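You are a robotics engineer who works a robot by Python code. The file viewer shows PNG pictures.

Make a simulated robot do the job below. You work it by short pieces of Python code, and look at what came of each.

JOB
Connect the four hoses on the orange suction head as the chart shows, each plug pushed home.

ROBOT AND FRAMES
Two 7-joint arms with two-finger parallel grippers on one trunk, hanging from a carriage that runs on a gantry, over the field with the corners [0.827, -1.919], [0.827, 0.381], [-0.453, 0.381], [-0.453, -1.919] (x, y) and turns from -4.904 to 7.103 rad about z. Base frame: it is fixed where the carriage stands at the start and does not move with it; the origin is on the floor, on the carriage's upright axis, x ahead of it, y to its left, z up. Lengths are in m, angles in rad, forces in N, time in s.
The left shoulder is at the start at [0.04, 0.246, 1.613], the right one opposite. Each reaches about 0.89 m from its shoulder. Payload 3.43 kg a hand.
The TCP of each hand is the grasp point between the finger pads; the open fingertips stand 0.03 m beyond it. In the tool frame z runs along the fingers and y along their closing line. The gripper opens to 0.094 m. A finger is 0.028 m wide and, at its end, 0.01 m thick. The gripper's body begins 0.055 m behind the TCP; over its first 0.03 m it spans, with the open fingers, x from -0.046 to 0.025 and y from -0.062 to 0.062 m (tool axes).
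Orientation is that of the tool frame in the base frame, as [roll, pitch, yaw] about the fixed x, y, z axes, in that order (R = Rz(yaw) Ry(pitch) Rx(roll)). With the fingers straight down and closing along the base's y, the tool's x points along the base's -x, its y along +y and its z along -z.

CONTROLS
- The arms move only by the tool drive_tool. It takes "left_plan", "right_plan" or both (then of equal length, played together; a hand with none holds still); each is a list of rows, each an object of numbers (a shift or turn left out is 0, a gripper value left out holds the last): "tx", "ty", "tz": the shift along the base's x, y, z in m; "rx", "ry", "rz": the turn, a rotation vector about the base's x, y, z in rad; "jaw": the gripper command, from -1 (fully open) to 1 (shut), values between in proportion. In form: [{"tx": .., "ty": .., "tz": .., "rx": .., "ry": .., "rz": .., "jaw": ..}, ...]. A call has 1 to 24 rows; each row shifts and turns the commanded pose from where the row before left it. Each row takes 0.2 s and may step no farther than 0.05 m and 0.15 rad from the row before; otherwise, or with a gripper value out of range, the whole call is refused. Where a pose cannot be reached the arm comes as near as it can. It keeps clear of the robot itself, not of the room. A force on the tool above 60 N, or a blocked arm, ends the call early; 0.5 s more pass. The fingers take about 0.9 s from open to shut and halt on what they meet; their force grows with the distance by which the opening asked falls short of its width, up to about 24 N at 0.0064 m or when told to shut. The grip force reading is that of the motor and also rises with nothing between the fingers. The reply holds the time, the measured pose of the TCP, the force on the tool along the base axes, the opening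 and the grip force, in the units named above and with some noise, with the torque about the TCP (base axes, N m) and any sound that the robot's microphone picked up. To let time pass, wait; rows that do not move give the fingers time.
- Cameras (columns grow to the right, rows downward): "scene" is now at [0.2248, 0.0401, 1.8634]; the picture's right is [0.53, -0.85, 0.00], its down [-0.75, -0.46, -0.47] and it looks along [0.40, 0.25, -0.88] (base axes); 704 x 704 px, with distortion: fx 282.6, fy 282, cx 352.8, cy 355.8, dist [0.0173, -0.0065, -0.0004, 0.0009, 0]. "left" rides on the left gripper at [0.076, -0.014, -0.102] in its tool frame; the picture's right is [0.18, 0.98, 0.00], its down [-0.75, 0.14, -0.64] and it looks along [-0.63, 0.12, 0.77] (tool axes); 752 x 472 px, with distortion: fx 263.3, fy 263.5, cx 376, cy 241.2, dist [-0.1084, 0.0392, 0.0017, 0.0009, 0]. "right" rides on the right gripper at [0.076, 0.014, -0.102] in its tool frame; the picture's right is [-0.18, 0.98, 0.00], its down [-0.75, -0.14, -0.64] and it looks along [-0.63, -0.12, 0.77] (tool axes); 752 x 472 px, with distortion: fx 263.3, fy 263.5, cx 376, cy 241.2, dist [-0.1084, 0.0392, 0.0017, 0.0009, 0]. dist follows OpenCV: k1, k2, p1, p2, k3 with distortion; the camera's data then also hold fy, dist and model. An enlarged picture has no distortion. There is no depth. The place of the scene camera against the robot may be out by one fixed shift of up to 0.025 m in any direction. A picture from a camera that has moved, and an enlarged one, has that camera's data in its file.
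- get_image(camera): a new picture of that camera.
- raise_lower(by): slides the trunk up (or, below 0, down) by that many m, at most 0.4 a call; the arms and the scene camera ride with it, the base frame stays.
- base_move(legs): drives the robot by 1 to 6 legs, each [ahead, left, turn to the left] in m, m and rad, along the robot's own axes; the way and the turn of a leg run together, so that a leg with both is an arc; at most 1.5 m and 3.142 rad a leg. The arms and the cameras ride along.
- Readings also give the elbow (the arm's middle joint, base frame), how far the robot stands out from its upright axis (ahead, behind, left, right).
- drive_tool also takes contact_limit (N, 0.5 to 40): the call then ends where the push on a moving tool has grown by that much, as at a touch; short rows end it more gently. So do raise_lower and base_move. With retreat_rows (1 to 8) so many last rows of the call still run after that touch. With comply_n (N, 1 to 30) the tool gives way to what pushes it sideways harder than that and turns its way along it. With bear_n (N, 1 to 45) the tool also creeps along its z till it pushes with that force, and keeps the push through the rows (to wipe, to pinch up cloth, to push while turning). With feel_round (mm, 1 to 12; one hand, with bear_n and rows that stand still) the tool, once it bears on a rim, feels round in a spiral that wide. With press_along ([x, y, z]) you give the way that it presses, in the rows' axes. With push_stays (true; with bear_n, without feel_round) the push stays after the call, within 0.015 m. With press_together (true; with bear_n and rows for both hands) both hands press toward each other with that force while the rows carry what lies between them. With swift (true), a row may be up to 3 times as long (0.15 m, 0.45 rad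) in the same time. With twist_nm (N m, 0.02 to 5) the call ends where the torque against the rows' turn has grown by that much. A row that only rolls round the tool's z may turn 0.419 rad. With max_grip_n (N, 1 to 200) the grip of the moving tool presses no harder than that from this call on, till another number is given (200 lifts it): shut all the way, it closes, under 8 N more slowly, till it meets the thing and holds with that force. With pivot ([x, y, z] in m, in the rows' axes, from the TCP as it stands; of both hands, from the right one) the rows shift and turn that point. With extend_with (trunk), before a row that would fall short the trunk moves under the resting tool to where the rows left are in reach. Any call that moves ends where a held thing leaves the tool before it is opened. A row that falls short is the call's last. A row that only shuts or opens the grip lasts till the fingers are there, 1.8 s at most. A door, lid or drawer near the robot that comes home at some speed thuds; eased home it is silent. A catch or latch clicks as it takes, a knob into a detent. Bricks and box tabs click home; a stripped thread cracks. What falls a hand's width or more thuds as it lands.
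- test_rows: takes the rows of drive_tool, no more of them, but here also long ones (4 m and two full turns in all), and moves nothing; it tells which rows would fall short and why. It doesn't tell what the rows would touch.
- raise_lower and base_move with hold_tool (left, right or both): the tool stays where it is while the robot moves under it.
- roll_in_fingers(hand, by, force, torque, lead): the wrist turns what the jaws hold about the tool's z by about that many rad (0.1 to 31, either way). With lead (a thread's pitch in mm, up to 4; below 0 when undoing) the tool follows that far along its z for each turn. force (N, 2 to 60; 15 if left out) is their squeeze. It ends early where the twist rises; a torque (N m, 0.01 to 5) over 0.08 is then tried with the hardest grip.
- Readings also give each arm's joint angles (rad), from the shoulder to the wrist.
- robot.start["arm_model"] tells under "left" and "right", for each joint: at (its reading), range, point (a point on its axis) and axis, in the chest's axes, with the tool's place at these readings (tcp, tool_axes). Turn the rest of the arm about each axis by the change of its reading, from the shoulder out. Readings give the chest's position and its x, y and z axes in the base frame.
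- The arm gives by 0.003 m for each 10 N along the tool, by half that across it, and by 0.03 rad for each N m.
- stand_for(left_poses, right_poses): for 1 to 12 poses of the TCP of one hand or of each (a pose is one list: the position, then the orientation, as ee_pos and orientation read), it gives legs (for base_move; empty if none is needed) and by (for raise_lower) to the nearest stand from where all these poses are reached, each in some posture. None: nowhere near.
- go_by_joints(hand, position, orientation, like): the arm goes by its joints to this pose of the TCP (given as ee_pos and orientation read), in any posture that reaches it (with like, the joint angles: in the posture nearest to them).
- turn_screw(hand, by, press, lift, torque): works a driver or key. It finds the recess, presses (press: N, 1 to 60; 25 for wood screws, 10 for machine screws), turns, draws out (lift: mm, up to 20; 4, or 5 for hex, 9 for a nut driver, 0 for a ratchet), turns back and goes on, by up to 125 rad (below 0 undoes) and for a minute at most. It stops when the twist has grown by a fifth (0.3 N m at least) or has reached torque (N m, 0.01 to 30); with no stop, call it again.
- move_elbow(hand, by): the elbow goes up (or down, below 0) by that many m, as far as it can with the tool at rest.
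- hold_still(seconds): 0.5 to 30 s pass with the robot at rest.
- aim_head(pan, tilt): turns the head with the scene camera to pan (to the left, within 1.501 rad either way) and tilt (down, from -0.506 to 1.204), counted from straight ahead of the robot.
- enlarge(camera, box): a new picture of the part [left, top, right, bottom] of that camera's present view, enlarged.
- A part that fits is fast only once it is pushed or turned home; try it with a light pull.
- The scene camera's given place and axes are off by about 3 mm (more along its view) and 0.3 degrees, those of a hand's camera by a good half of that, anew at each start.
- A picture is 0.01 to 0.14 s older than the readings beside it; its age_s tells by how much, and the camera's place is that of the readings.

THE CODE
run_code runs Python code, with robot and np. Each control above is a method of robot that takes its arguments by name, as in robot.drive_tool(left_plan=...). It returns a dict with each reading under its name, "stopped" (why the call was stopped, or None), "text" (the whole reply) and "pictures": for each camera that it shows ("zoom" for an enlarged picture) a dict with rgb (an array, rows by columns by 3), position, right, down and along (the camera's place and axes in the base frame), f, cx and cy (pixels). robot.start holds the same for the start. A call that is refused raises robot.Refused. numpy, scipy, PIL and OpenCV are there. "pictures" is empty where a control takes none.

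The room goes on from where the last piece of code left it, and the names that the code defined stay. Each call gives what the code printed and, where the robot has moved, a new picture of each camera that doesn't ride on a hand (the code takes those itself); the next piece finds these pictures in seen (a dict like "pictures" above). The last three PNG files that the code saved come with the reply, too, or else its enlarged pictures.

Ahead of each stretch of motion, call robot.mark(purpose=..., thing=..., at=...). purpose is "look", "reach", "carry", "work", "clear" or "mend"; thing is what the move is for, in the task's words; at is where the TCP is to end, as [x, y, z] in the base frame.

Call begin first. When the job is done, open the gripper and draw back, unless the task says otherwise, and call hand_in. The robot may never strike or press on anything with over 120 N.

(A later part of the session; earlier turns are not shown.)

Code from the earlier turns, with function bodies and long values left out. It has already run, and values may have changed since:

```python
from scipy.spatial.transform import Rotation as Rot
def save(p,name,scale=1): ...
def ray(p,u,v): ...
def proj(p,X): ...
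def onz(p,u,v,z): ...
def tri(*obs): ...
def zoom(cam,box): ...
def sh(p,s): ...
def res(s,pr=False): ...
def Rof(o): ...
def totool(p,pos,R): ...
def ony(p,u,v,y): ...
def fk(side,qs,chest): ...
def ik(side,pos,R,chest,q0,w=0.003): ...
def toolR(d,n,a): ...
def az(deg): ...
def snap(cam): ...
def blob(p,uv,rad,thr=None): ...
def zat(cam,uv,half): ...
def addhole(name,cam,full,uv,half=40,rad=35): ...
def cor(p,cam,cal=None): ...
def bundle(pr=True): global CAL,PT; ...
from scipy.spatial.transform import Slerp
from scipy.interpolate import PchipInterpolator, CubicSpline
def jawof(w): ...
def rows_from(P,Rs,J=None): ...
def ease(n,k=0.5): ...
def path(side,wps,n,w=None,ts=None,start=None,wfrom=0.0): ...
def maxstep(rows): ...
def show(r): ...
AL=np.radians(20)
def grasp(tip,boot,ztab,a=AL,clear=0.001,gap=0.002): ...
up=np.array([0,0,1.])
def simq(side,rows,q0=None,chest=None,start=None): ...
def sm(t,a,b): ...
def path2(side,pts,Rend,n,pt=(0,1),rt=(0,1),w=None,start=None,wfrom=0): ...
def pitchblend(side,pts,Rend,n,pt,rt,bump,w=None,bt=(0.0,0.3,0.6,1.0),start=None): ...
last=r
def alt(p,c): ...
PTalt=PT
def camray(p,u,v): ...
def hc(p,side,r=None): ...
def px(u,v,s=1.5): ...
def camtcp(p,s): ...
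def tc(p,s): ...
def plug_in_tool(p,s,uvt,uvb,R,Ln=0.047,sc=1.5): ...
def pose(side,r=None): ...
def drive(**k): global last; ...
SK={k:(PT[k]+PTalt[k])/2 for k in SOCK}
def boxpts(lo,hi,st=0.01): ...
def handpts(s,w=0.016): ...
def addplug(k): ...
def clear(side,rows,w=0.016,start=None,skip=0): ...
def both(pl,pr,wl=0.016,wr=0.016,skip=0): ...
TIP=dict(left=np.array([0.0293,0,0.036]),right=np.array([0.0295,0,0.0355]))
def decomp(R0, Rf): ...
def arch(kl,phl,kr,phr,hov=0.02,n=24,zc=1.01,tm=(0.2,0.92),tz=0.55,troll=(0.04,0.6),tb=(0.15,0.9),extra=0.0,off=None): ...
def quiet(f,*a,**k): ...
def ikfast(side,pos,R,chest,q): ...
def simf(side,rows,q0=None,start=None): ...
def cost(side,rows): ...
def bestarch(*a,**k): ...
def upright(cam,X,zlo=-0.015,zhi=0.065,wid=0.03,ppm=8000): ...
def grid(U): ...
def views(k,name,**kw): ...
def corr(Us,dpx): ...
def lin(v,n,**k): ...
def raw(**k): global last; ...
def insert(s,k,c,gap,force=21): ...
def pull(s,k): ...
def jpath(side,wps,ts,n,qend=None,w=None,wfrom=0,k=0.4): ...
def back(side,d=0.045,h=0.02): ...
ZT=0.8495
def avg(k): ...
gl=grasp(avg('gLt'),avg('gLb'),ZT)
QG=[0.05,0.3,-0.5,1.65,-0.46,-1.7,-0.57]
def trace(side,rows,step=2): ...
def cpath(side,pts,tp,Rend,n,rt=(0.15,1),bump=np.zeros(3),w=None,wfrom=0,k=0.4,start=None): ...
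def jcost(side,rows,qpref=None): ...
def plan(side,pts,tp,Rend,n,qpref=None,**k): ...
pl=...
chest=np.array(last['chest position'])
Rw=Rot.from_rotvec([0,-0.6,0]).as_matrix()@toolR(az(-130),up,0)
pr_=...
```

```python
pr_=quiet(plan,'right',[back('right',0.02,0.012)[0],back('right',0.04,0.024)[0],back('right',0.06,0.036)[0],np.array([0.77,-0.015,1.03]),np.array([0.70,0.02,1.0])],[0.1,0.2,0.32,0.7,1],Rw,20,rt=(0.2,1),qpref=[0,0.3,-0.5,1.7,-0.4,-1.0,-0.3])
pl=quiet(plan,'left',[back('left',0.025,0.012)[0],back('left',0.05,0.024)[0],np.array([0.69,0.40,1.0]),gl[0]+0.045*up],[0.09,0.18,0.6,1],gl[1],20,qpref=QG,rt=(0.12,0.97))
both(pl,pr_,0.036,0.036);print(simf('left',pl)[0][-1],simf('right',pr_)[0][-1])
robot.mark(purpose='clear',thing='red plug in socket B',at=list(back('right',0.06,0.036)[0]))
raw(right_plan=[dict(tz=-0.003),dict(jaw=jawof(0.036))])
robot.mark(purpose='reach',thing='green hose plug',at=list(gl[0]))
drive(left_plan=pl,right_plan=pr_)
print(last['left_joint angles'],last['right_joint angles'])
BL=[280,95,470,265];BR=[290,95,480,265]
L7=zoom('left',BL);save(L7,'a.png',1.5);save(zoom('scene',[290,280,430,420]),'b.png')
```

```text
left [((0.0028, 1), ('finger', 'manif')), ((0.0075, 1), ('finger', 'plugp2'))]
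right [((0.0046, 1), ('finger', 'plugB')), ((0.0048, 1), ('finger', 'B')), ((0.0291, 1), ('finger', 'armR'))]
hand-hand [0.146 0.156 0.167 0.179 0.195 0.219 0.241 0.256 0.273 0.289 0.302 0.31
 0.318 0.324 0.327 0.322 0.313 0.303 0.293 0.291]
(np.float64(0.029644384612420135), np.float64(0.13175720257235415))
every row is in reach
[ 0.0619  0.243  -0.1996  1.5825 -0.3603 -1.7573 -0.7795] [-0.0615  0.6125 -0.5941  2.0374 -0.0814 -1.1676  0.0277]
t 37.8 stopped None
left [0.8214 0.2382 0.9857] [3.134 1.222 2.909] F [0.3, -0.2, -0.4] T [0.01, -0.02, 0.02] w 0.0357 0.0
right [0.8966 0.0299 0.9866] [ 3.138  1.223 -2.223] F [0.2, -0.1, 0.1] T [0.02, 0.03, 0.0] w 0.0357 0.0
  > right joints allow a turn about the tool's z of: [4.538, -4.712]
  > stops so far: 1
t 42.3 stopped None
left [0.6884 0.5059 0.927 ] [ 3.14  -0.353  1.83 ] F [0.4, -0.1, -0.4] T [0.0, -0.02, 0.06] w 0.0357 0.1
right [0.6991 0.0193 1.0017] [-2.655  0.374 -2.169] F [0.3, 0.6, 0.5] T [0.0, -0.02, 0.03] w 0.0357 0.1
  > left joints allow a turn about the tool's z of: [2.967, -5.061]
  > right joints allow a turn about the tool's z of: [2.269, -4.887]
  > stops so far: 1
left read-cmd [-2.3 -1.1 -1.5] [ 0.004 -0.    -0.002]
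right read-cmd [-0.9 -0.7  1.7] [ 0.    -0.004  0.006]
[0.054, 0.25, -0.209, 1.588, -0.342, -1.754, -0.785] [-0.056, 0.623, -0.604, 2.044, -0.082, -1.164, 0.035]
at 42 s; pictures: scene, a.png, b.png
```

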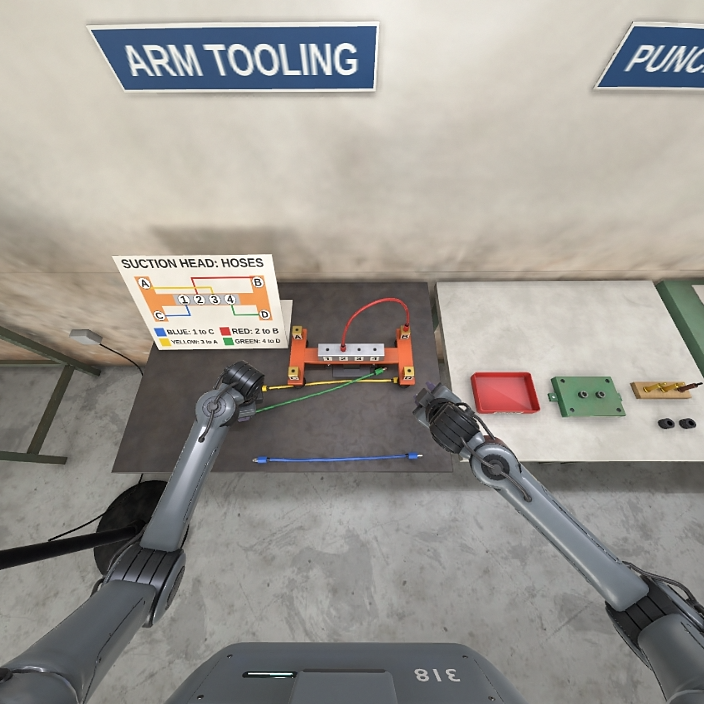

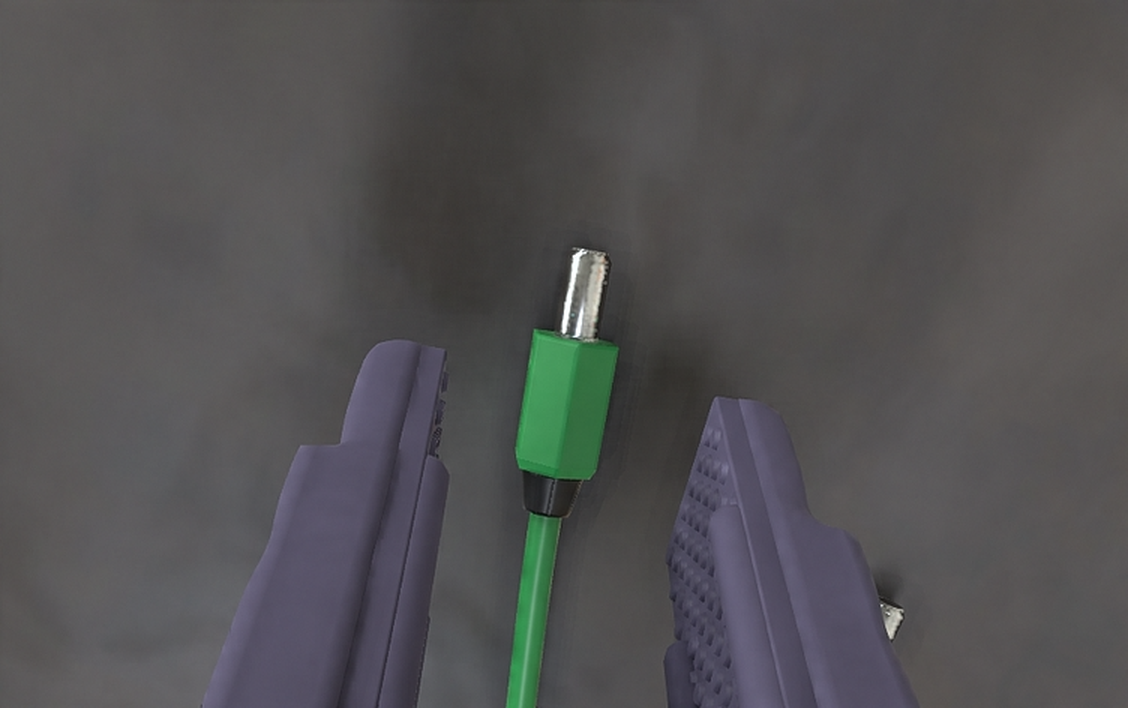

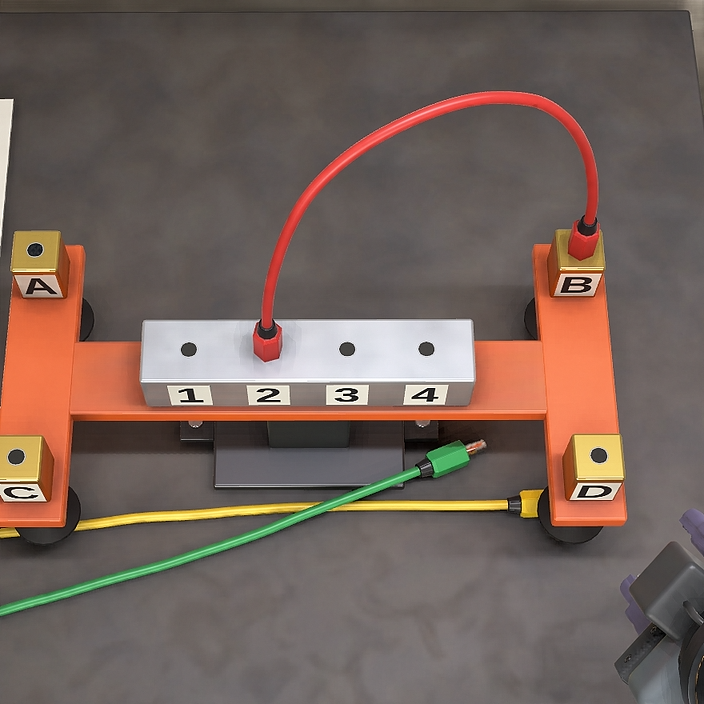

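```python
TIP0=np.array([0.0293,0,0.0365])
def refine(s,p,uvt,uvb):
    pos,R=pose(s);t_,b_=plug_in_tool(p,s,uvt,uvb,R);T=pos+R@t_;B=pos+R@b_
    d=(T-B)/np.linalg.norm(T-B);Rg=toolR([d[0],d[1],0],up,AL);g=T-Rg@TIP0
    print(s,'tip',T,'boot',B,'grasp',g,'turn',Rot.from_matrix(Rg@R.T).as_rotvec());return g,Rg
gl=refine('left',L7,(591,252),(546,514))
```

```text
left tip [0.6833 0.5444 0.8602] boot [0.6954 0.499  0.8602] grasp [0.6936 0.5058 0.8845] turn [-0.     -0.      0.0005]
at 42 s; pictures: none, as the robot has not moved
```

```python
robot.mark(purpose='reach',thing='green hose plug',at=list(gl[0]))
drive(left_plan=path2('left',[gl[0]],gl[1],6)+[dict(jaw=1)])
L8=zoom('left',BL);save(L8,'a.png',1.5)
```

```text
t 44.4 stopped None
left [0.6912 0.5049 0.8829] [ 3.138 -0.353  1.832] F [-0.2, -0.1, -0.4] T [-0.02, -0.03, -0.05] w 0.0156 24.1
right [0.699  0.0197 1.0015] [-2.655  0.374 -2.167] F [0.0, 0.4, 0.1] T [-0.01, -0.02, 0.0] w 0.0357 0.0
  > left joints allow a turn about the tool's z of: [3.316, -5.236]
  > stops so far: 1
left read-cmd [-2.4 -0.9 -1.6] [ 0.005 -0.002 -0.001]
right read-cmd [-1.  -0.3  1.5] [ 0.    -0.004  0.008]
at 44 s; pictures: scene, a.png
```

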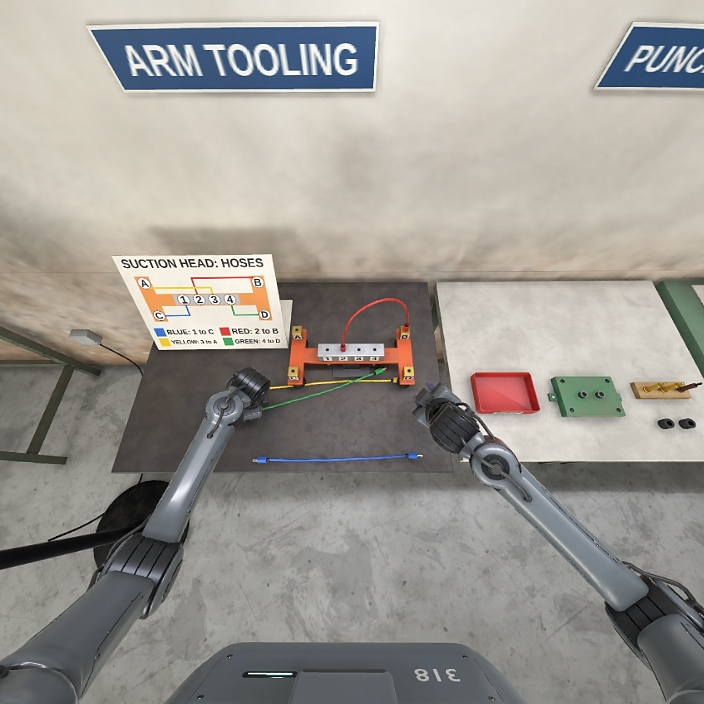

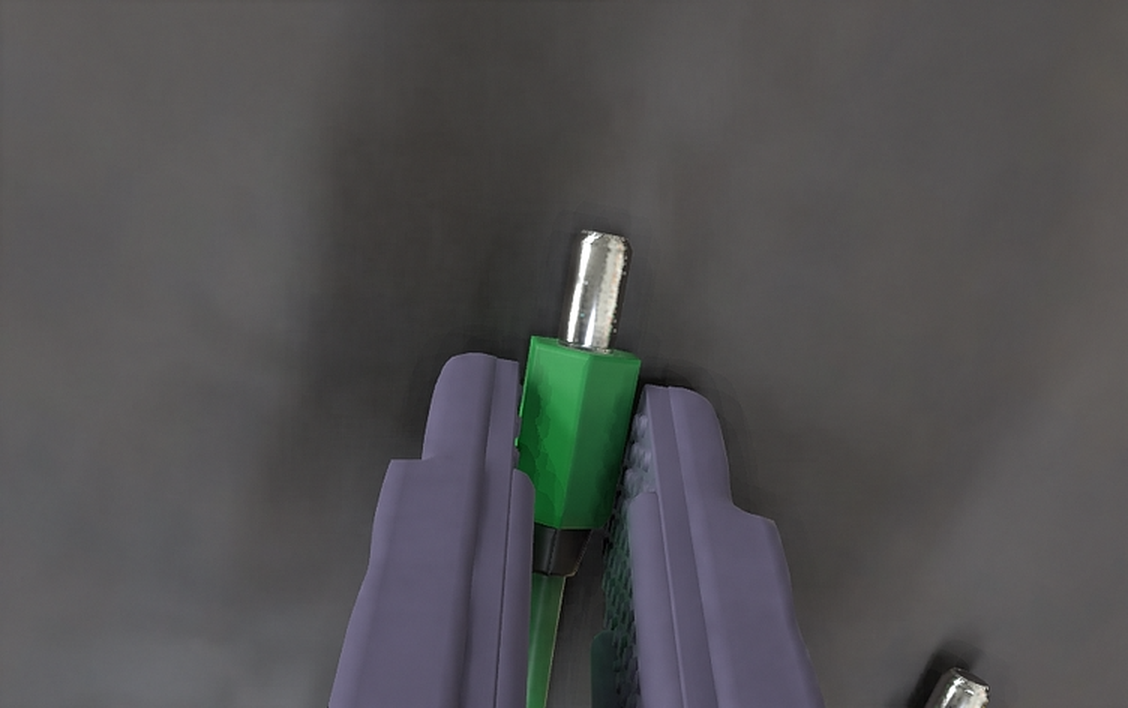

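```python
TIP['left']=np.array([0.030,0,0.0365])
for P,a_,ro in[([0.46,0.44,1.0],105,0.15),([0.45,0.42,1.02],110,0.2),([0.44,0.40,0.98],110,0.1),([0.48,0.42,1.06],105,0.25),([0.43,0.45,0.98],115,0.1)]:
    Re=Rot.from_rotvec(-az(a_)*ro).as_matrix()@toolR(az(a_),up,AL)
    rows=cpath('left',[np.array([0.63,0.48,0.94]),np.array([0.52,0.42,0.97]),np.array(P)],[0.3,0.7,1],Re,16,rt=(0,0.6))
    Q,e=simf('left',rows);print(P,np.round(Q[-1],2),round(Q[:,5].min(),2),round(e,4),robot.test_rows(left_plan=rows)['text'])
```

```text
[0.46, 0.44, 1.0] [-0.43  0.63 -0.59  2.34 -0.27 -1.87 -0.23] -1.87 0.0 left hand would fall short: row 11, 12, 13, 14, 15, 16 (row 11: the arm would meet the robot's body; short by 0.009 m and 0.0 rad; another posture of the arm reaches the last pose; with extend_with the robot looks for a place from which the rows are in reach)
[0.45, 0.42, 1.02] [-0.35  0.65 -0.72  2.38 -0.25 -1.97 -0.06] -1.97 0.0002 left hand would fall short: row 10, 11, 12, 13, 14, 15, 16 (row 10: the arm would meet the robot's body; short by 0.023 m and 0.017 rad; another posture of the arm reaches the last pose; with extend_with the robot looks for a place from which the rows are in reach)
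[0.44, 0.4, 0.98] [-0.39  0.53 -0.68  2.25 -0.29 -1.92 -0.1 ] -1.92 0.0 left hand would fall short: row 11, 12, 13, 14, 15, 16 (row 11: the arm would meet the robot's body; short by 0.021 m and 0.0 rad; another posture of the arm reaches the last pose; with extend_with the robot looks for a place from which the rows are in reach)
[0.48, 0.42, 1.06] [-0.27  0.65 -0.72  2.46 -0.22 -2.01 -0.18] -2.01 0.0136 left hand would fall short: row 11, 12, 13, 14, 15, 16 (row 11: the arm would meet the robot's body; short by 0.015 m and 0.0 rad; another posture of the arm reaches the last pose; with extend_with the robot looks for a place from which the rows are in reach)
[0.43, 0.45, 0.98] [-0.54  0.59 -0.51  2.31 -0.22 -1.83 -0.18] -1.92 0.0 left hand would fall short: row 10, 11, 12, 13, 14 (row 10: the arm would meet the robot's body; short by 0.023 m and 0.0 rad; another posture of the arm reaches the last pose; with extend_with the robot looks for a place from which the rows are in reach)
at 44 s; pictures: scene
```

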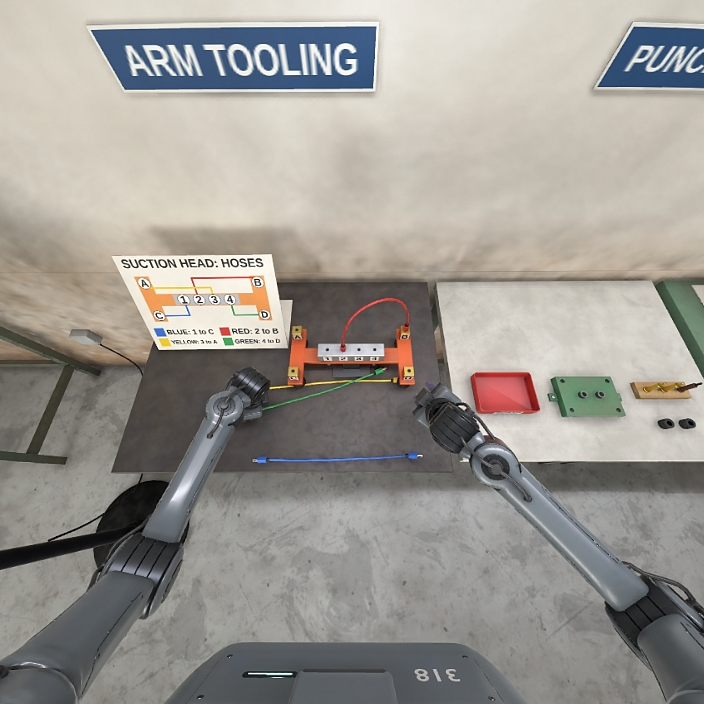

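```python
def Rpull(a_,ro,dip):
    d=az(a_);return Rot.from_rotvec(np.cross(d,-up)*dip).as_matrix()@Rot.from_rotvec(-d*ro).as_matrix()@toolR(d,up,AL)
for P,a_,ro,dip in[([0.46,0.44,0.97],90,0.35,0.2),([0.45,0.42,0.97],90,0.45,0.3),([0.44,0.42,0.96],95,0.4,0.2),([0.43,0.44,0.96],90,0.3,0.2),([0.42,0.43,0.95],100,0.35,0.25),([0.47,0.44,1.02],90,0.45,0.3)]:
    Re=Rpull(a_,ro,dip)
    rows=cpath('left',[np.array([0.63,0.48,0.93]),np.array([0.53,0.42,0.955]),np.array(P)],[0.3,0.68,1],Re,16,rt=(0.05,0.7))
    Q,e=simf('left',rows);print(P,np.round(Q[-1],2),round(Q[:,5].min(),2),round(np.sum(np.diff(Q,axis=0)**2),2),round(e,4),robot.test_rows(left_plan=rows)['text'][:150])
```

```text
[0.46, 0.44, 0.97] [ 0.58  1.06 -1.83  2.34 -0.23 -1.42  0.42] -1.67 0.67 0.0001 every row is in reach
[0.45, 0.42, 0.97] [ 1.25  0.61 -2.57  2.38  0.14 -1.44  0.85] -1.66 6.14 0.3349 every row is in reach
[0.44, 0.42, 0.96] [ 0.68  0.91 -2.01  2.3  -0.29 -1.54  0.72] -1.66 0.85 0.0002 every row is in reach
[0.43, 0.44, 0.96] [ 0.62  1.03 -1.94  2.33 -0.29 -1.41  0.53] -1.67 0.82 0.0002 every row is in reach
[0.42, 0.43, 0.95] [ 0.75  0.92 -2.15  2.3  -0.21 -1.46  0.8 ] -1.67 0.97 0.0002 every row is in reach
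[0.47, 0.44, 1.02] [ 1.32  0.88 -2.57  2.49 -0.01 -1.4   0.73] -1.66 5.25 0.3944 every row is in reach
at 44 s; pictures: scene
```

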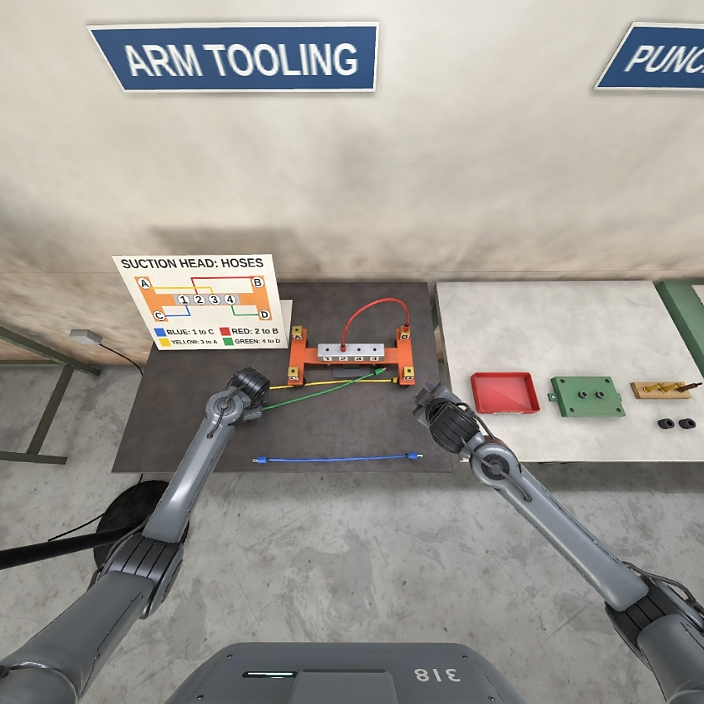

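```python
out=[];P=np.array([0.45,0.43,0.96])
for a_ in(80,90,100):
  for ro in(0.1,0.2,0.3,0.4,0.5):
    for dip in(0,0.2,0.4,0.6,0.8):
        rows=cpath('left',[np.array([0.63,0.48,0.93]),np.array([0.53,0.42,0.955]),P],[0.3,0.68,1],Rpull(a_,ro,dip),16,rt=(0.05,0.9))
        Q,e=simf('left',rows);out.append((jcost('left',rows),a_,ro,dip,np.round(Q[-1],2),rows))
out.sort(key=lambda x:x[0])
for o in out[:10]: print(round(o[0],2),o[1:5],robot.test_rows(left_plan=o[5])['text'][:90])
```

```text
0.12 (100, 0.1, 0.2, array([-0.61,  0.56, -0.4 ,  2.29, -0.32, -1.55, -0.4 ])) every row is in reach
0.12 (90, 0.1, 0.2, array([-0.61,  0.59, -0.41,  2.3 , -0.38, -1.51, -0.48])) every row is in reach
0.13 (80, 0.1, 0.2, array([-0.6 ,  0.63, -0.41,  2.3 , -0.44, -1.47, -0.57])) every row is in reach
0.13 (90, 0.1, 0, array([-0.36,  0.69, -0.71,  2.24, -0.41, -1.74, -0.24])) every row is in reach
0.14 (80, 0.1, 0, array([-0.31,  0.76, -0.78,  2.25, -0.49, -1.69, -0.26])) every row is in reach
0.15 (100, 0.1, 0.4, array([-0.83,  0.08, -0.  ,  2.31, -0.4 , -1.37, -0.9 ])) every row is in reach
0.16 (90, 0.2, 0.4, array([-0.84,  0.36, -0.12,  2.33, -0.35, -1.22, -0.79])) every row is in reach
0.17 (90, 0.1, 0.4, array([-0.82, -0.02,  0.07,  2.31, -0.5 , -1.37, -1.1 ])) every row is in reach
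0.17 (100, 0.2, 0.4, array([-0.79,  0.55, -0.27,  2.33, -0.19, -1.24, -0.54])) every row is in reach
0.18 (80, 0.2, 0.4, array([-0.86,  0.14,  0.03,  2.32, -0.54, -1.23, -1.04])) every row is in reach
at 44 s; pictures: scene
```

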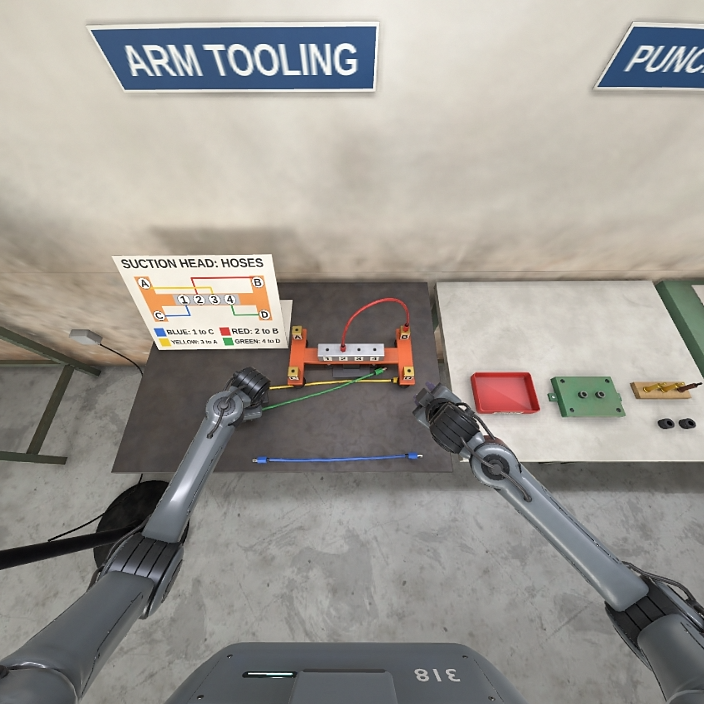

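```python
rows=[o for o in out if o[1:4]==(90,0.1,0.2)][0][5]
clear('left',rows,skip=1)
robot.mark(purpose='carry',thing='green hose, out from under the frame',at=list(P))
drive(left_plan=rows)
Sg=zoom('scene',[250,320,430,500]);save(Sg,'a.png',1.5);Rg=snap('right');save(Rg,'b.png',1.5)
```

```text
left [((0.0173, 2), ('finger', 'table'))]
t 48.1 stopped None
left [0.4485 0.4307 0.9585] [ 3.039 -0.15   1.603] F [0.6, 1.4, -0.1] T [0.0, 0.0, 0.0] w 0.0156 24.2
right [0.6991 0.0197 1.0015] [-2.655  0.374 -2.167] F [0.1, -0.4, 0.4] T [0.01, 0.01, 0.04] w 0.0357 0.1
  > left joints allow a turn about the tool's z of: [3.142, -4.363]
  > stops so far: 1
left read-cmd [-1.5  0.7 -1.5] [ 0.003 -0.003 -0.003]
right read-cmd [-0.9 -0.3  1.5] [ 0.    -0.004  0.008]
at 48 s; pictures: scene, a.png, b.png
```

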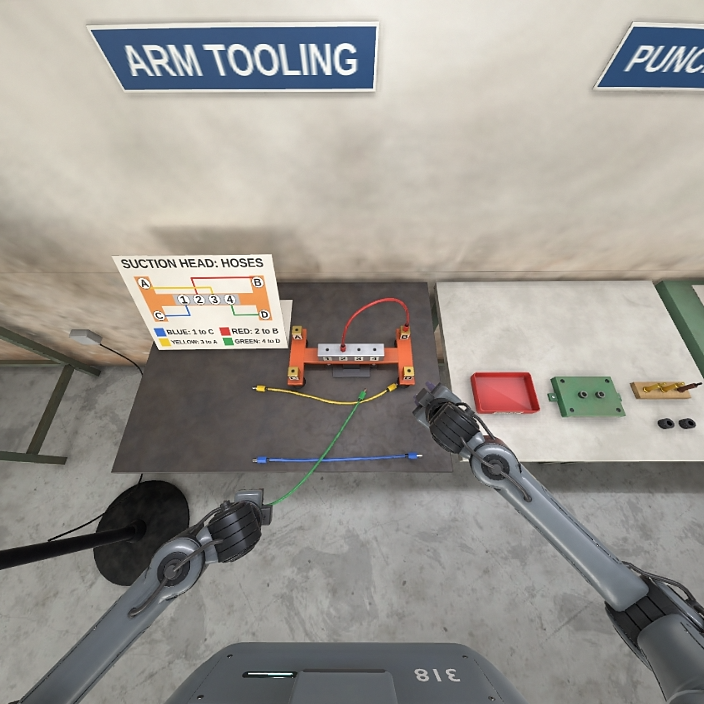

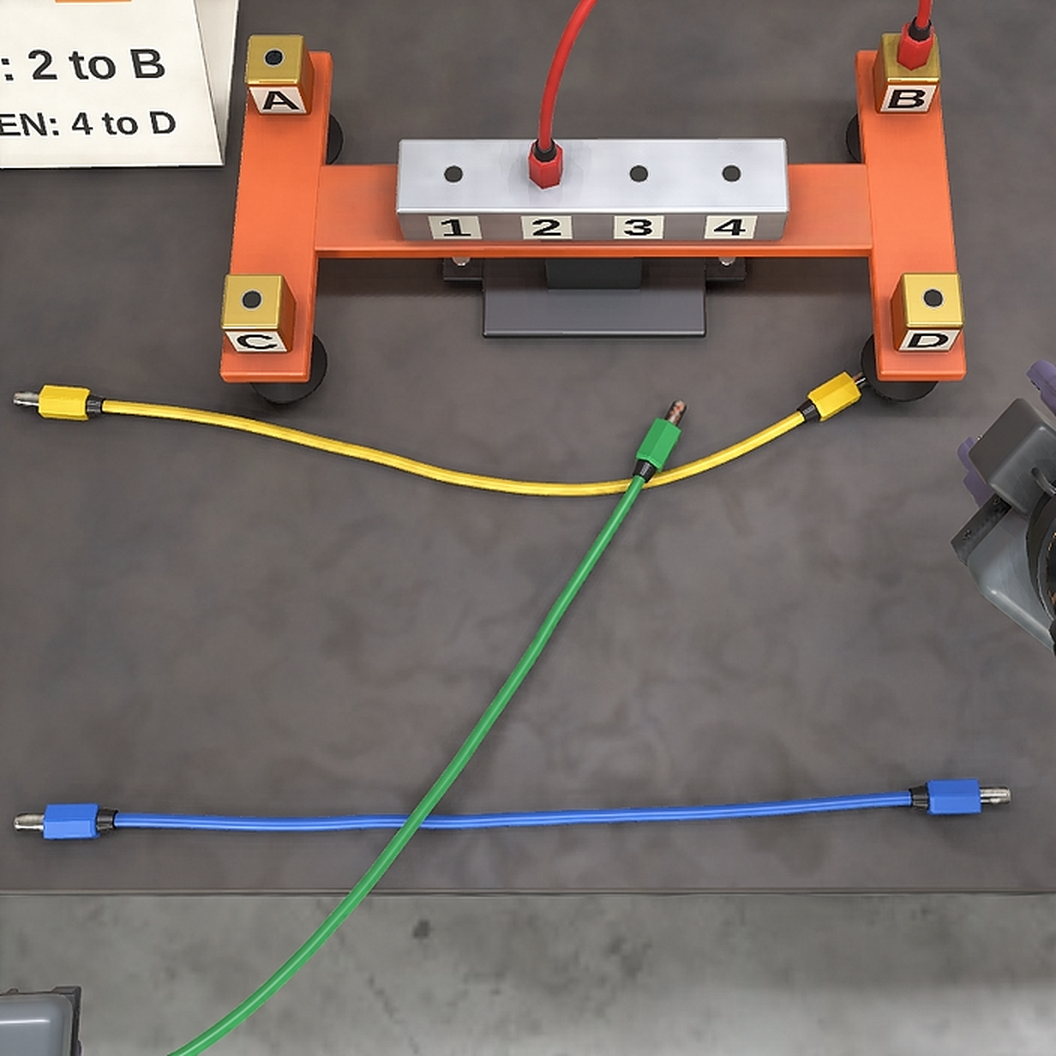

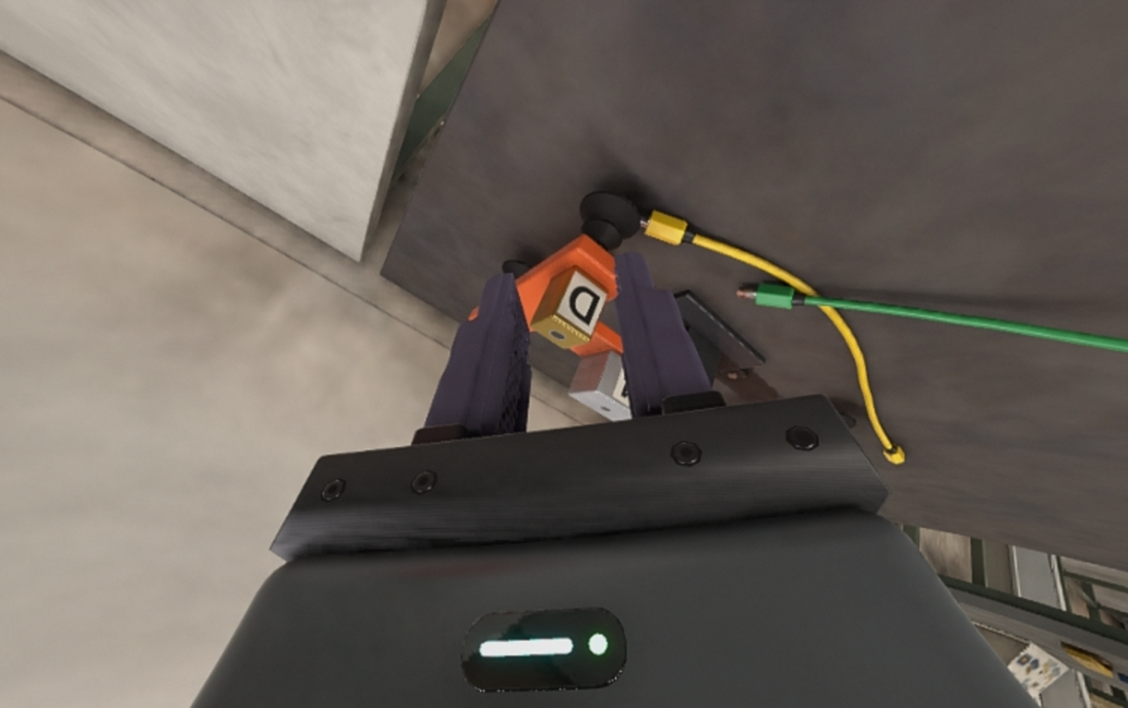

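```python
sg=cor(Sg,'scene');print('green tail',onz(sg,*px(679,403),0.861),onz(sg,*px(640,478),0.861),'yellow R',onz(sg,*px(858,380),0.861),onz(sg,*px(801,416),0.861))
P=np.array([0.475,0.52,1.04]);out=[]
for a_ in(90,100,110):
  for ro in(0.0,0.1,0.2,0.3):
    for dip in(0,0.1,0.2,0.3,0.4):
        rows=cpath('left',[np.array([0.455,0.46,1.005]),P],[0.5,1],Rpull(a_,ro,dip),9,rt=(0,1))
        Q,e=simf('left',rows);out.append((jcost('left',rows),a_,ro,dip,np.round(Q[-1],2),rows))
out.sort(key=lambda x:x[0])
for o in out[:5]: print(round(o[0],3),o[1:5],robot.test_rows(left_plan=o[5])['text'][:90])
rows=[o[5] for o in out[:5] if robot.test_rows(left_plan=o[5])['text'].startswith('every')][0]
robot.mark(purpose='carry',thing='green hose, off the yellow one',at=list(P))
drive(left_plan=rows)
Sg=zoom('scene',[250,320,430,500]);save(Sg,'a.png',1.5);Rg=snap('right');save(Rg,'b.png',1.5)
```

```text
green tail [0.7615 0.1658 0.861 ] [0.7216 0.1866 0.861 ] yellow R [0.7736 0.0716 0.861 ] [0.7541 0.1025 0.861 ]
0.031 (100, 0.2, 0, array([-0.7 ,  0.64, -0.17,  2.48, -0.25, -1.72, -0.56])) every row is in reach
0.035 (90, 0.2, 0, array([-0.74,  0.71, -0.15,  2.5 , -0.29, -1.63, -0.62])) every row is in reach
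0.037 (110, 0.3, 0, array([-0.63,  0.78, -0.29,  2.48, -0.23, -1.75, -0.23])) every row is in reach
0.038 (100, 0.3, 0, array([-0.66,  0.88, -0.31,  2.5 , -0.28, -1.66, -0.25])) every row is in reach
0.039 (110, 0.3, 0.1, array([-0.75,  0.72, -0.17,  2.5 , -0.18, -1.62, -0.33])) every row is in reach
t 50.6 stopped None
left [0.4742 0.5198 1.0388] [ 2.932 -0.341  1.812] F [0.3, -0.1, 0.6] T [0.01, -0.02, 0.01] w 0.0156 23.8
right [0.6991 0.0196 1.0016] [-2.655  0.374 -2.167] F [-0.5, -1.2, 0.8] T [-0.02, -0.02, 0.0] w 0.0357 0.1
  > left joints allow a turn about the tool's z of: [2.618, -3.665]
  > stops so far: 1
left read-cmd [-0.8 -0.2 -1.2] [-0.001  0.002 -0.005]
right read-cmd [-0.9 -0.4  1.6] [ 0.    -0.004  0.008]
at 51 s; pictures: scene, a.png, b.png
```

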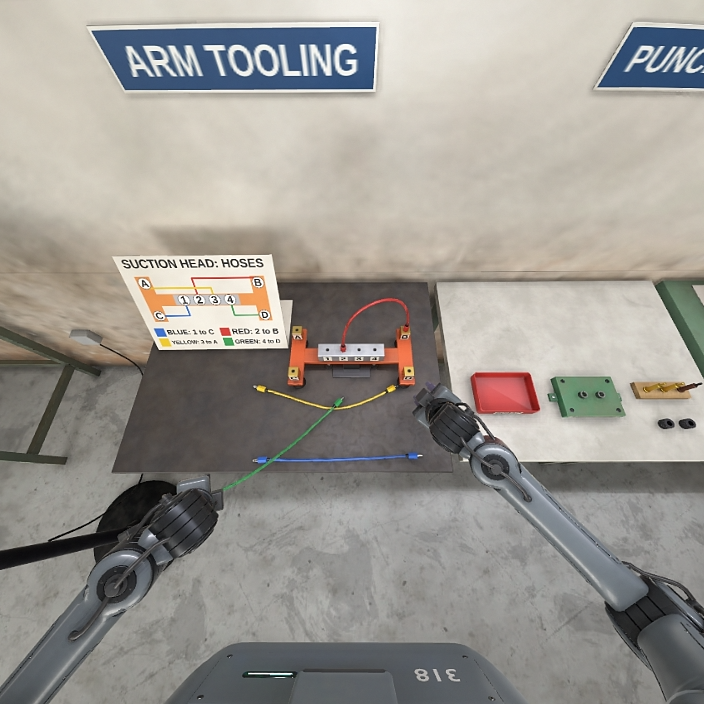

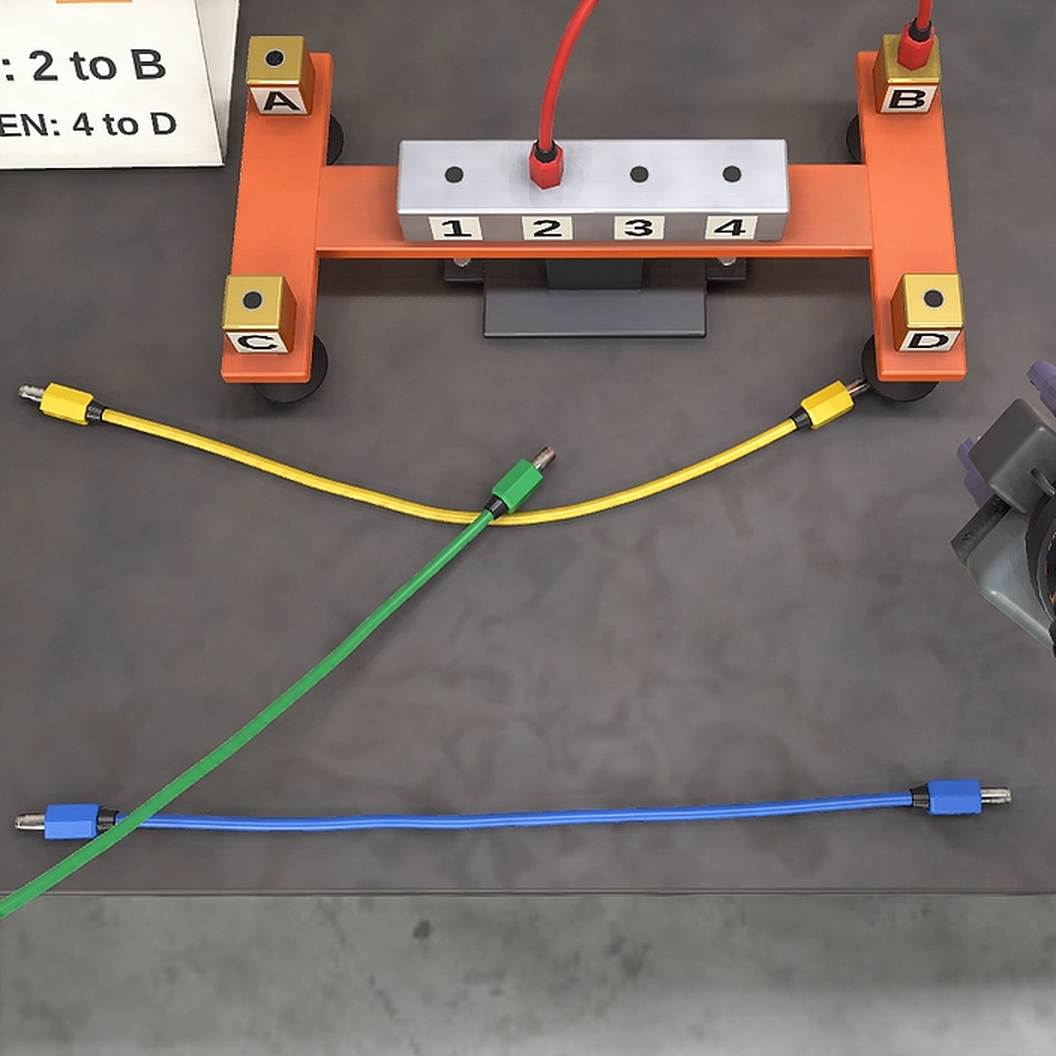

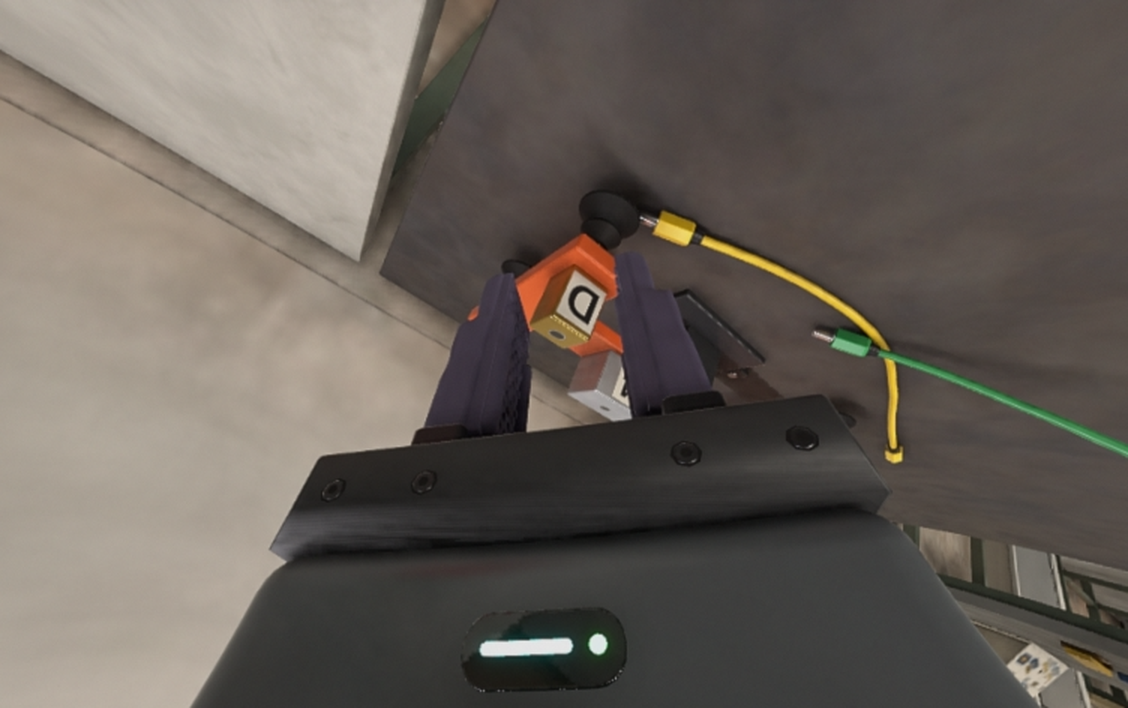

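```python
sg=cor(Sg,'scene')
for k,uv in dict(A=(275,58),C=(252,299),D=(933,298),p4=(732,174)).items(): print(k,onz(sg,*px(*uv),0.9666)-SK[k])
T=onz(sg,*px(551,450),0.862)+[0.0016,0.0006,0];B=onz(sg,*px(490,514),0.862)+[0.0016,0.0006,0];print(T,B,np.linalg.norm(T-B))
print(tri((sg,*px(551,450)),(hc(Rg,'right'),*px(813,333))),tri((sg,*px(490,514)),(hc(Rg,'right'),*px(881,352))))
d=(T-B)/np.linalg.norm(T-B);lat=np.cross(up,d);face=T-0.015*d
for uv in[(400,502),(450,515),(490,519),(520,520),(550,517),(580,510),(620,498)]:
    Y=onz(sg,*px(*uv),0.857)+[0.0016,0.0006,0];print('yellow s,lat',round((Y-face)@d,3),round((Y-face)@lat,3))
gr=grasp(T,B,0.85);print(gr[0])
pr_=plan('right',[np.array([0.705,0.15,0.975]),gr[0]+0.02*d+0.045*up],[0.5,1],gr[1],17,rt=(0,0.95),w=0.03,qpref=[0.4,0.1,-0.9,1.25,-0.5,-1.45,-0.9])
clear('right',pr_,0.036);print(robot.test_rows(right_plan=pr_)['text'],maxstep(pr_))
```

```text
A [-0.002  -0.0021  0.0041]
C [-0.001  -0.0016  0.0041]
D [-0.0016 -0.0006  0.0041]
p4 [-0.0019 -0.0012  0.0041]
[0.7381 0.233  0.862 ] [0.7049 0.2637 0.862 ] 0.04521736008302801
(array([0.7398, 0.2324, 0.8542]), [0.001, 0.001]) (array([0.7039, 0.2632, 0.8599]), [0.0002, 0.0002])
yellow s,lat -0.056 0.039
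yellow s,lat -0.044 0.016
yellow s,lat -0.031 -0.001
yellow s,lat -0.021 -0.012
yellow s,lat -0.01 -0.023
yellow s,lat 0.003 -0.031
yellow s,lat 0.021 -0.042
[0.7098 0.2591 0.884 ]
right cost 0.23 bump [-0.0424 -0.0075 -0.0007]
[[-0.02  0.61 -0.64  2.02 -0.1  -1.2   0.  ]
 [ 0.14  0.48 -0.77  1.92 -0.28 -1.36 -0.18]
 [ 0.26  0.26 -0.82  1.71 -0.5  -1.52 -0.43]
 [ 0.39  0.07 -0.87  1.42 -0.66 -1.57 -0.68]
 [ 0.5  -0.05 -0.96  1.16 -0.7  -1.52 -0.8 ]]
right []
every row is in reach (np.float64(0.017255455674355488), np.float64(0.12129081509957723))
at 51 s; pictures: scene
```

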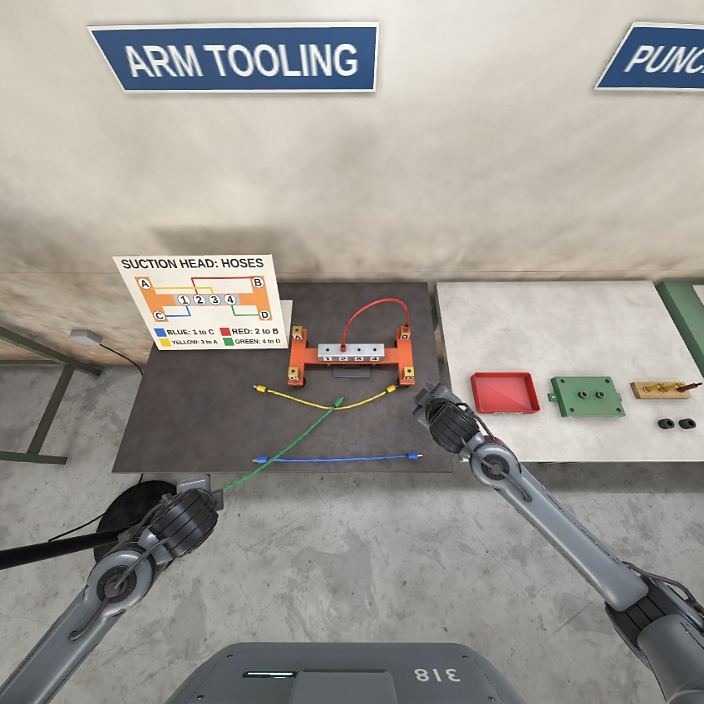

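```python
Rg0=hc(zoom('right',[520,200,620,260]),'right')
robot.mark(purpose='reach',thing='second green plug',at=list(gr[0]))
drive(right_plan=pr_)
R9=zoom('right',BR);save(R9,'a.png',1.5);save(Rg0,'b.png',1.5)
L9f=snap('left');save(L9f,'c.png',1.5)
```

```text
t 54.4 stopped None
left [0.4741 0.5202 1.0387] [ 2.932 -0.341  1.812] F [0.2, 0.5, -0.1] T [0.02, 0.0, -0.03] w 0.0156 23.5
right [0.7253 0.246  0.9297] [-3.141 -0.351 -0.74 ] F [-0.2, 0.6, -0.2] T [0.01, 0.0, 0.0] w 0.0299 0.0
  > right joints allow a turn about the tool's z of: [3.316, -3.84]
  > stops so far: 1
left read-cmd [-0.9  0.2 -1.3] [-0.001  0.002 -0.005]
right read-cmd [0.8 0.4 0.7] [-0.001 -0.002  0.004]
at 54 s; pictures: scene, a.png, b.png, c.png
```

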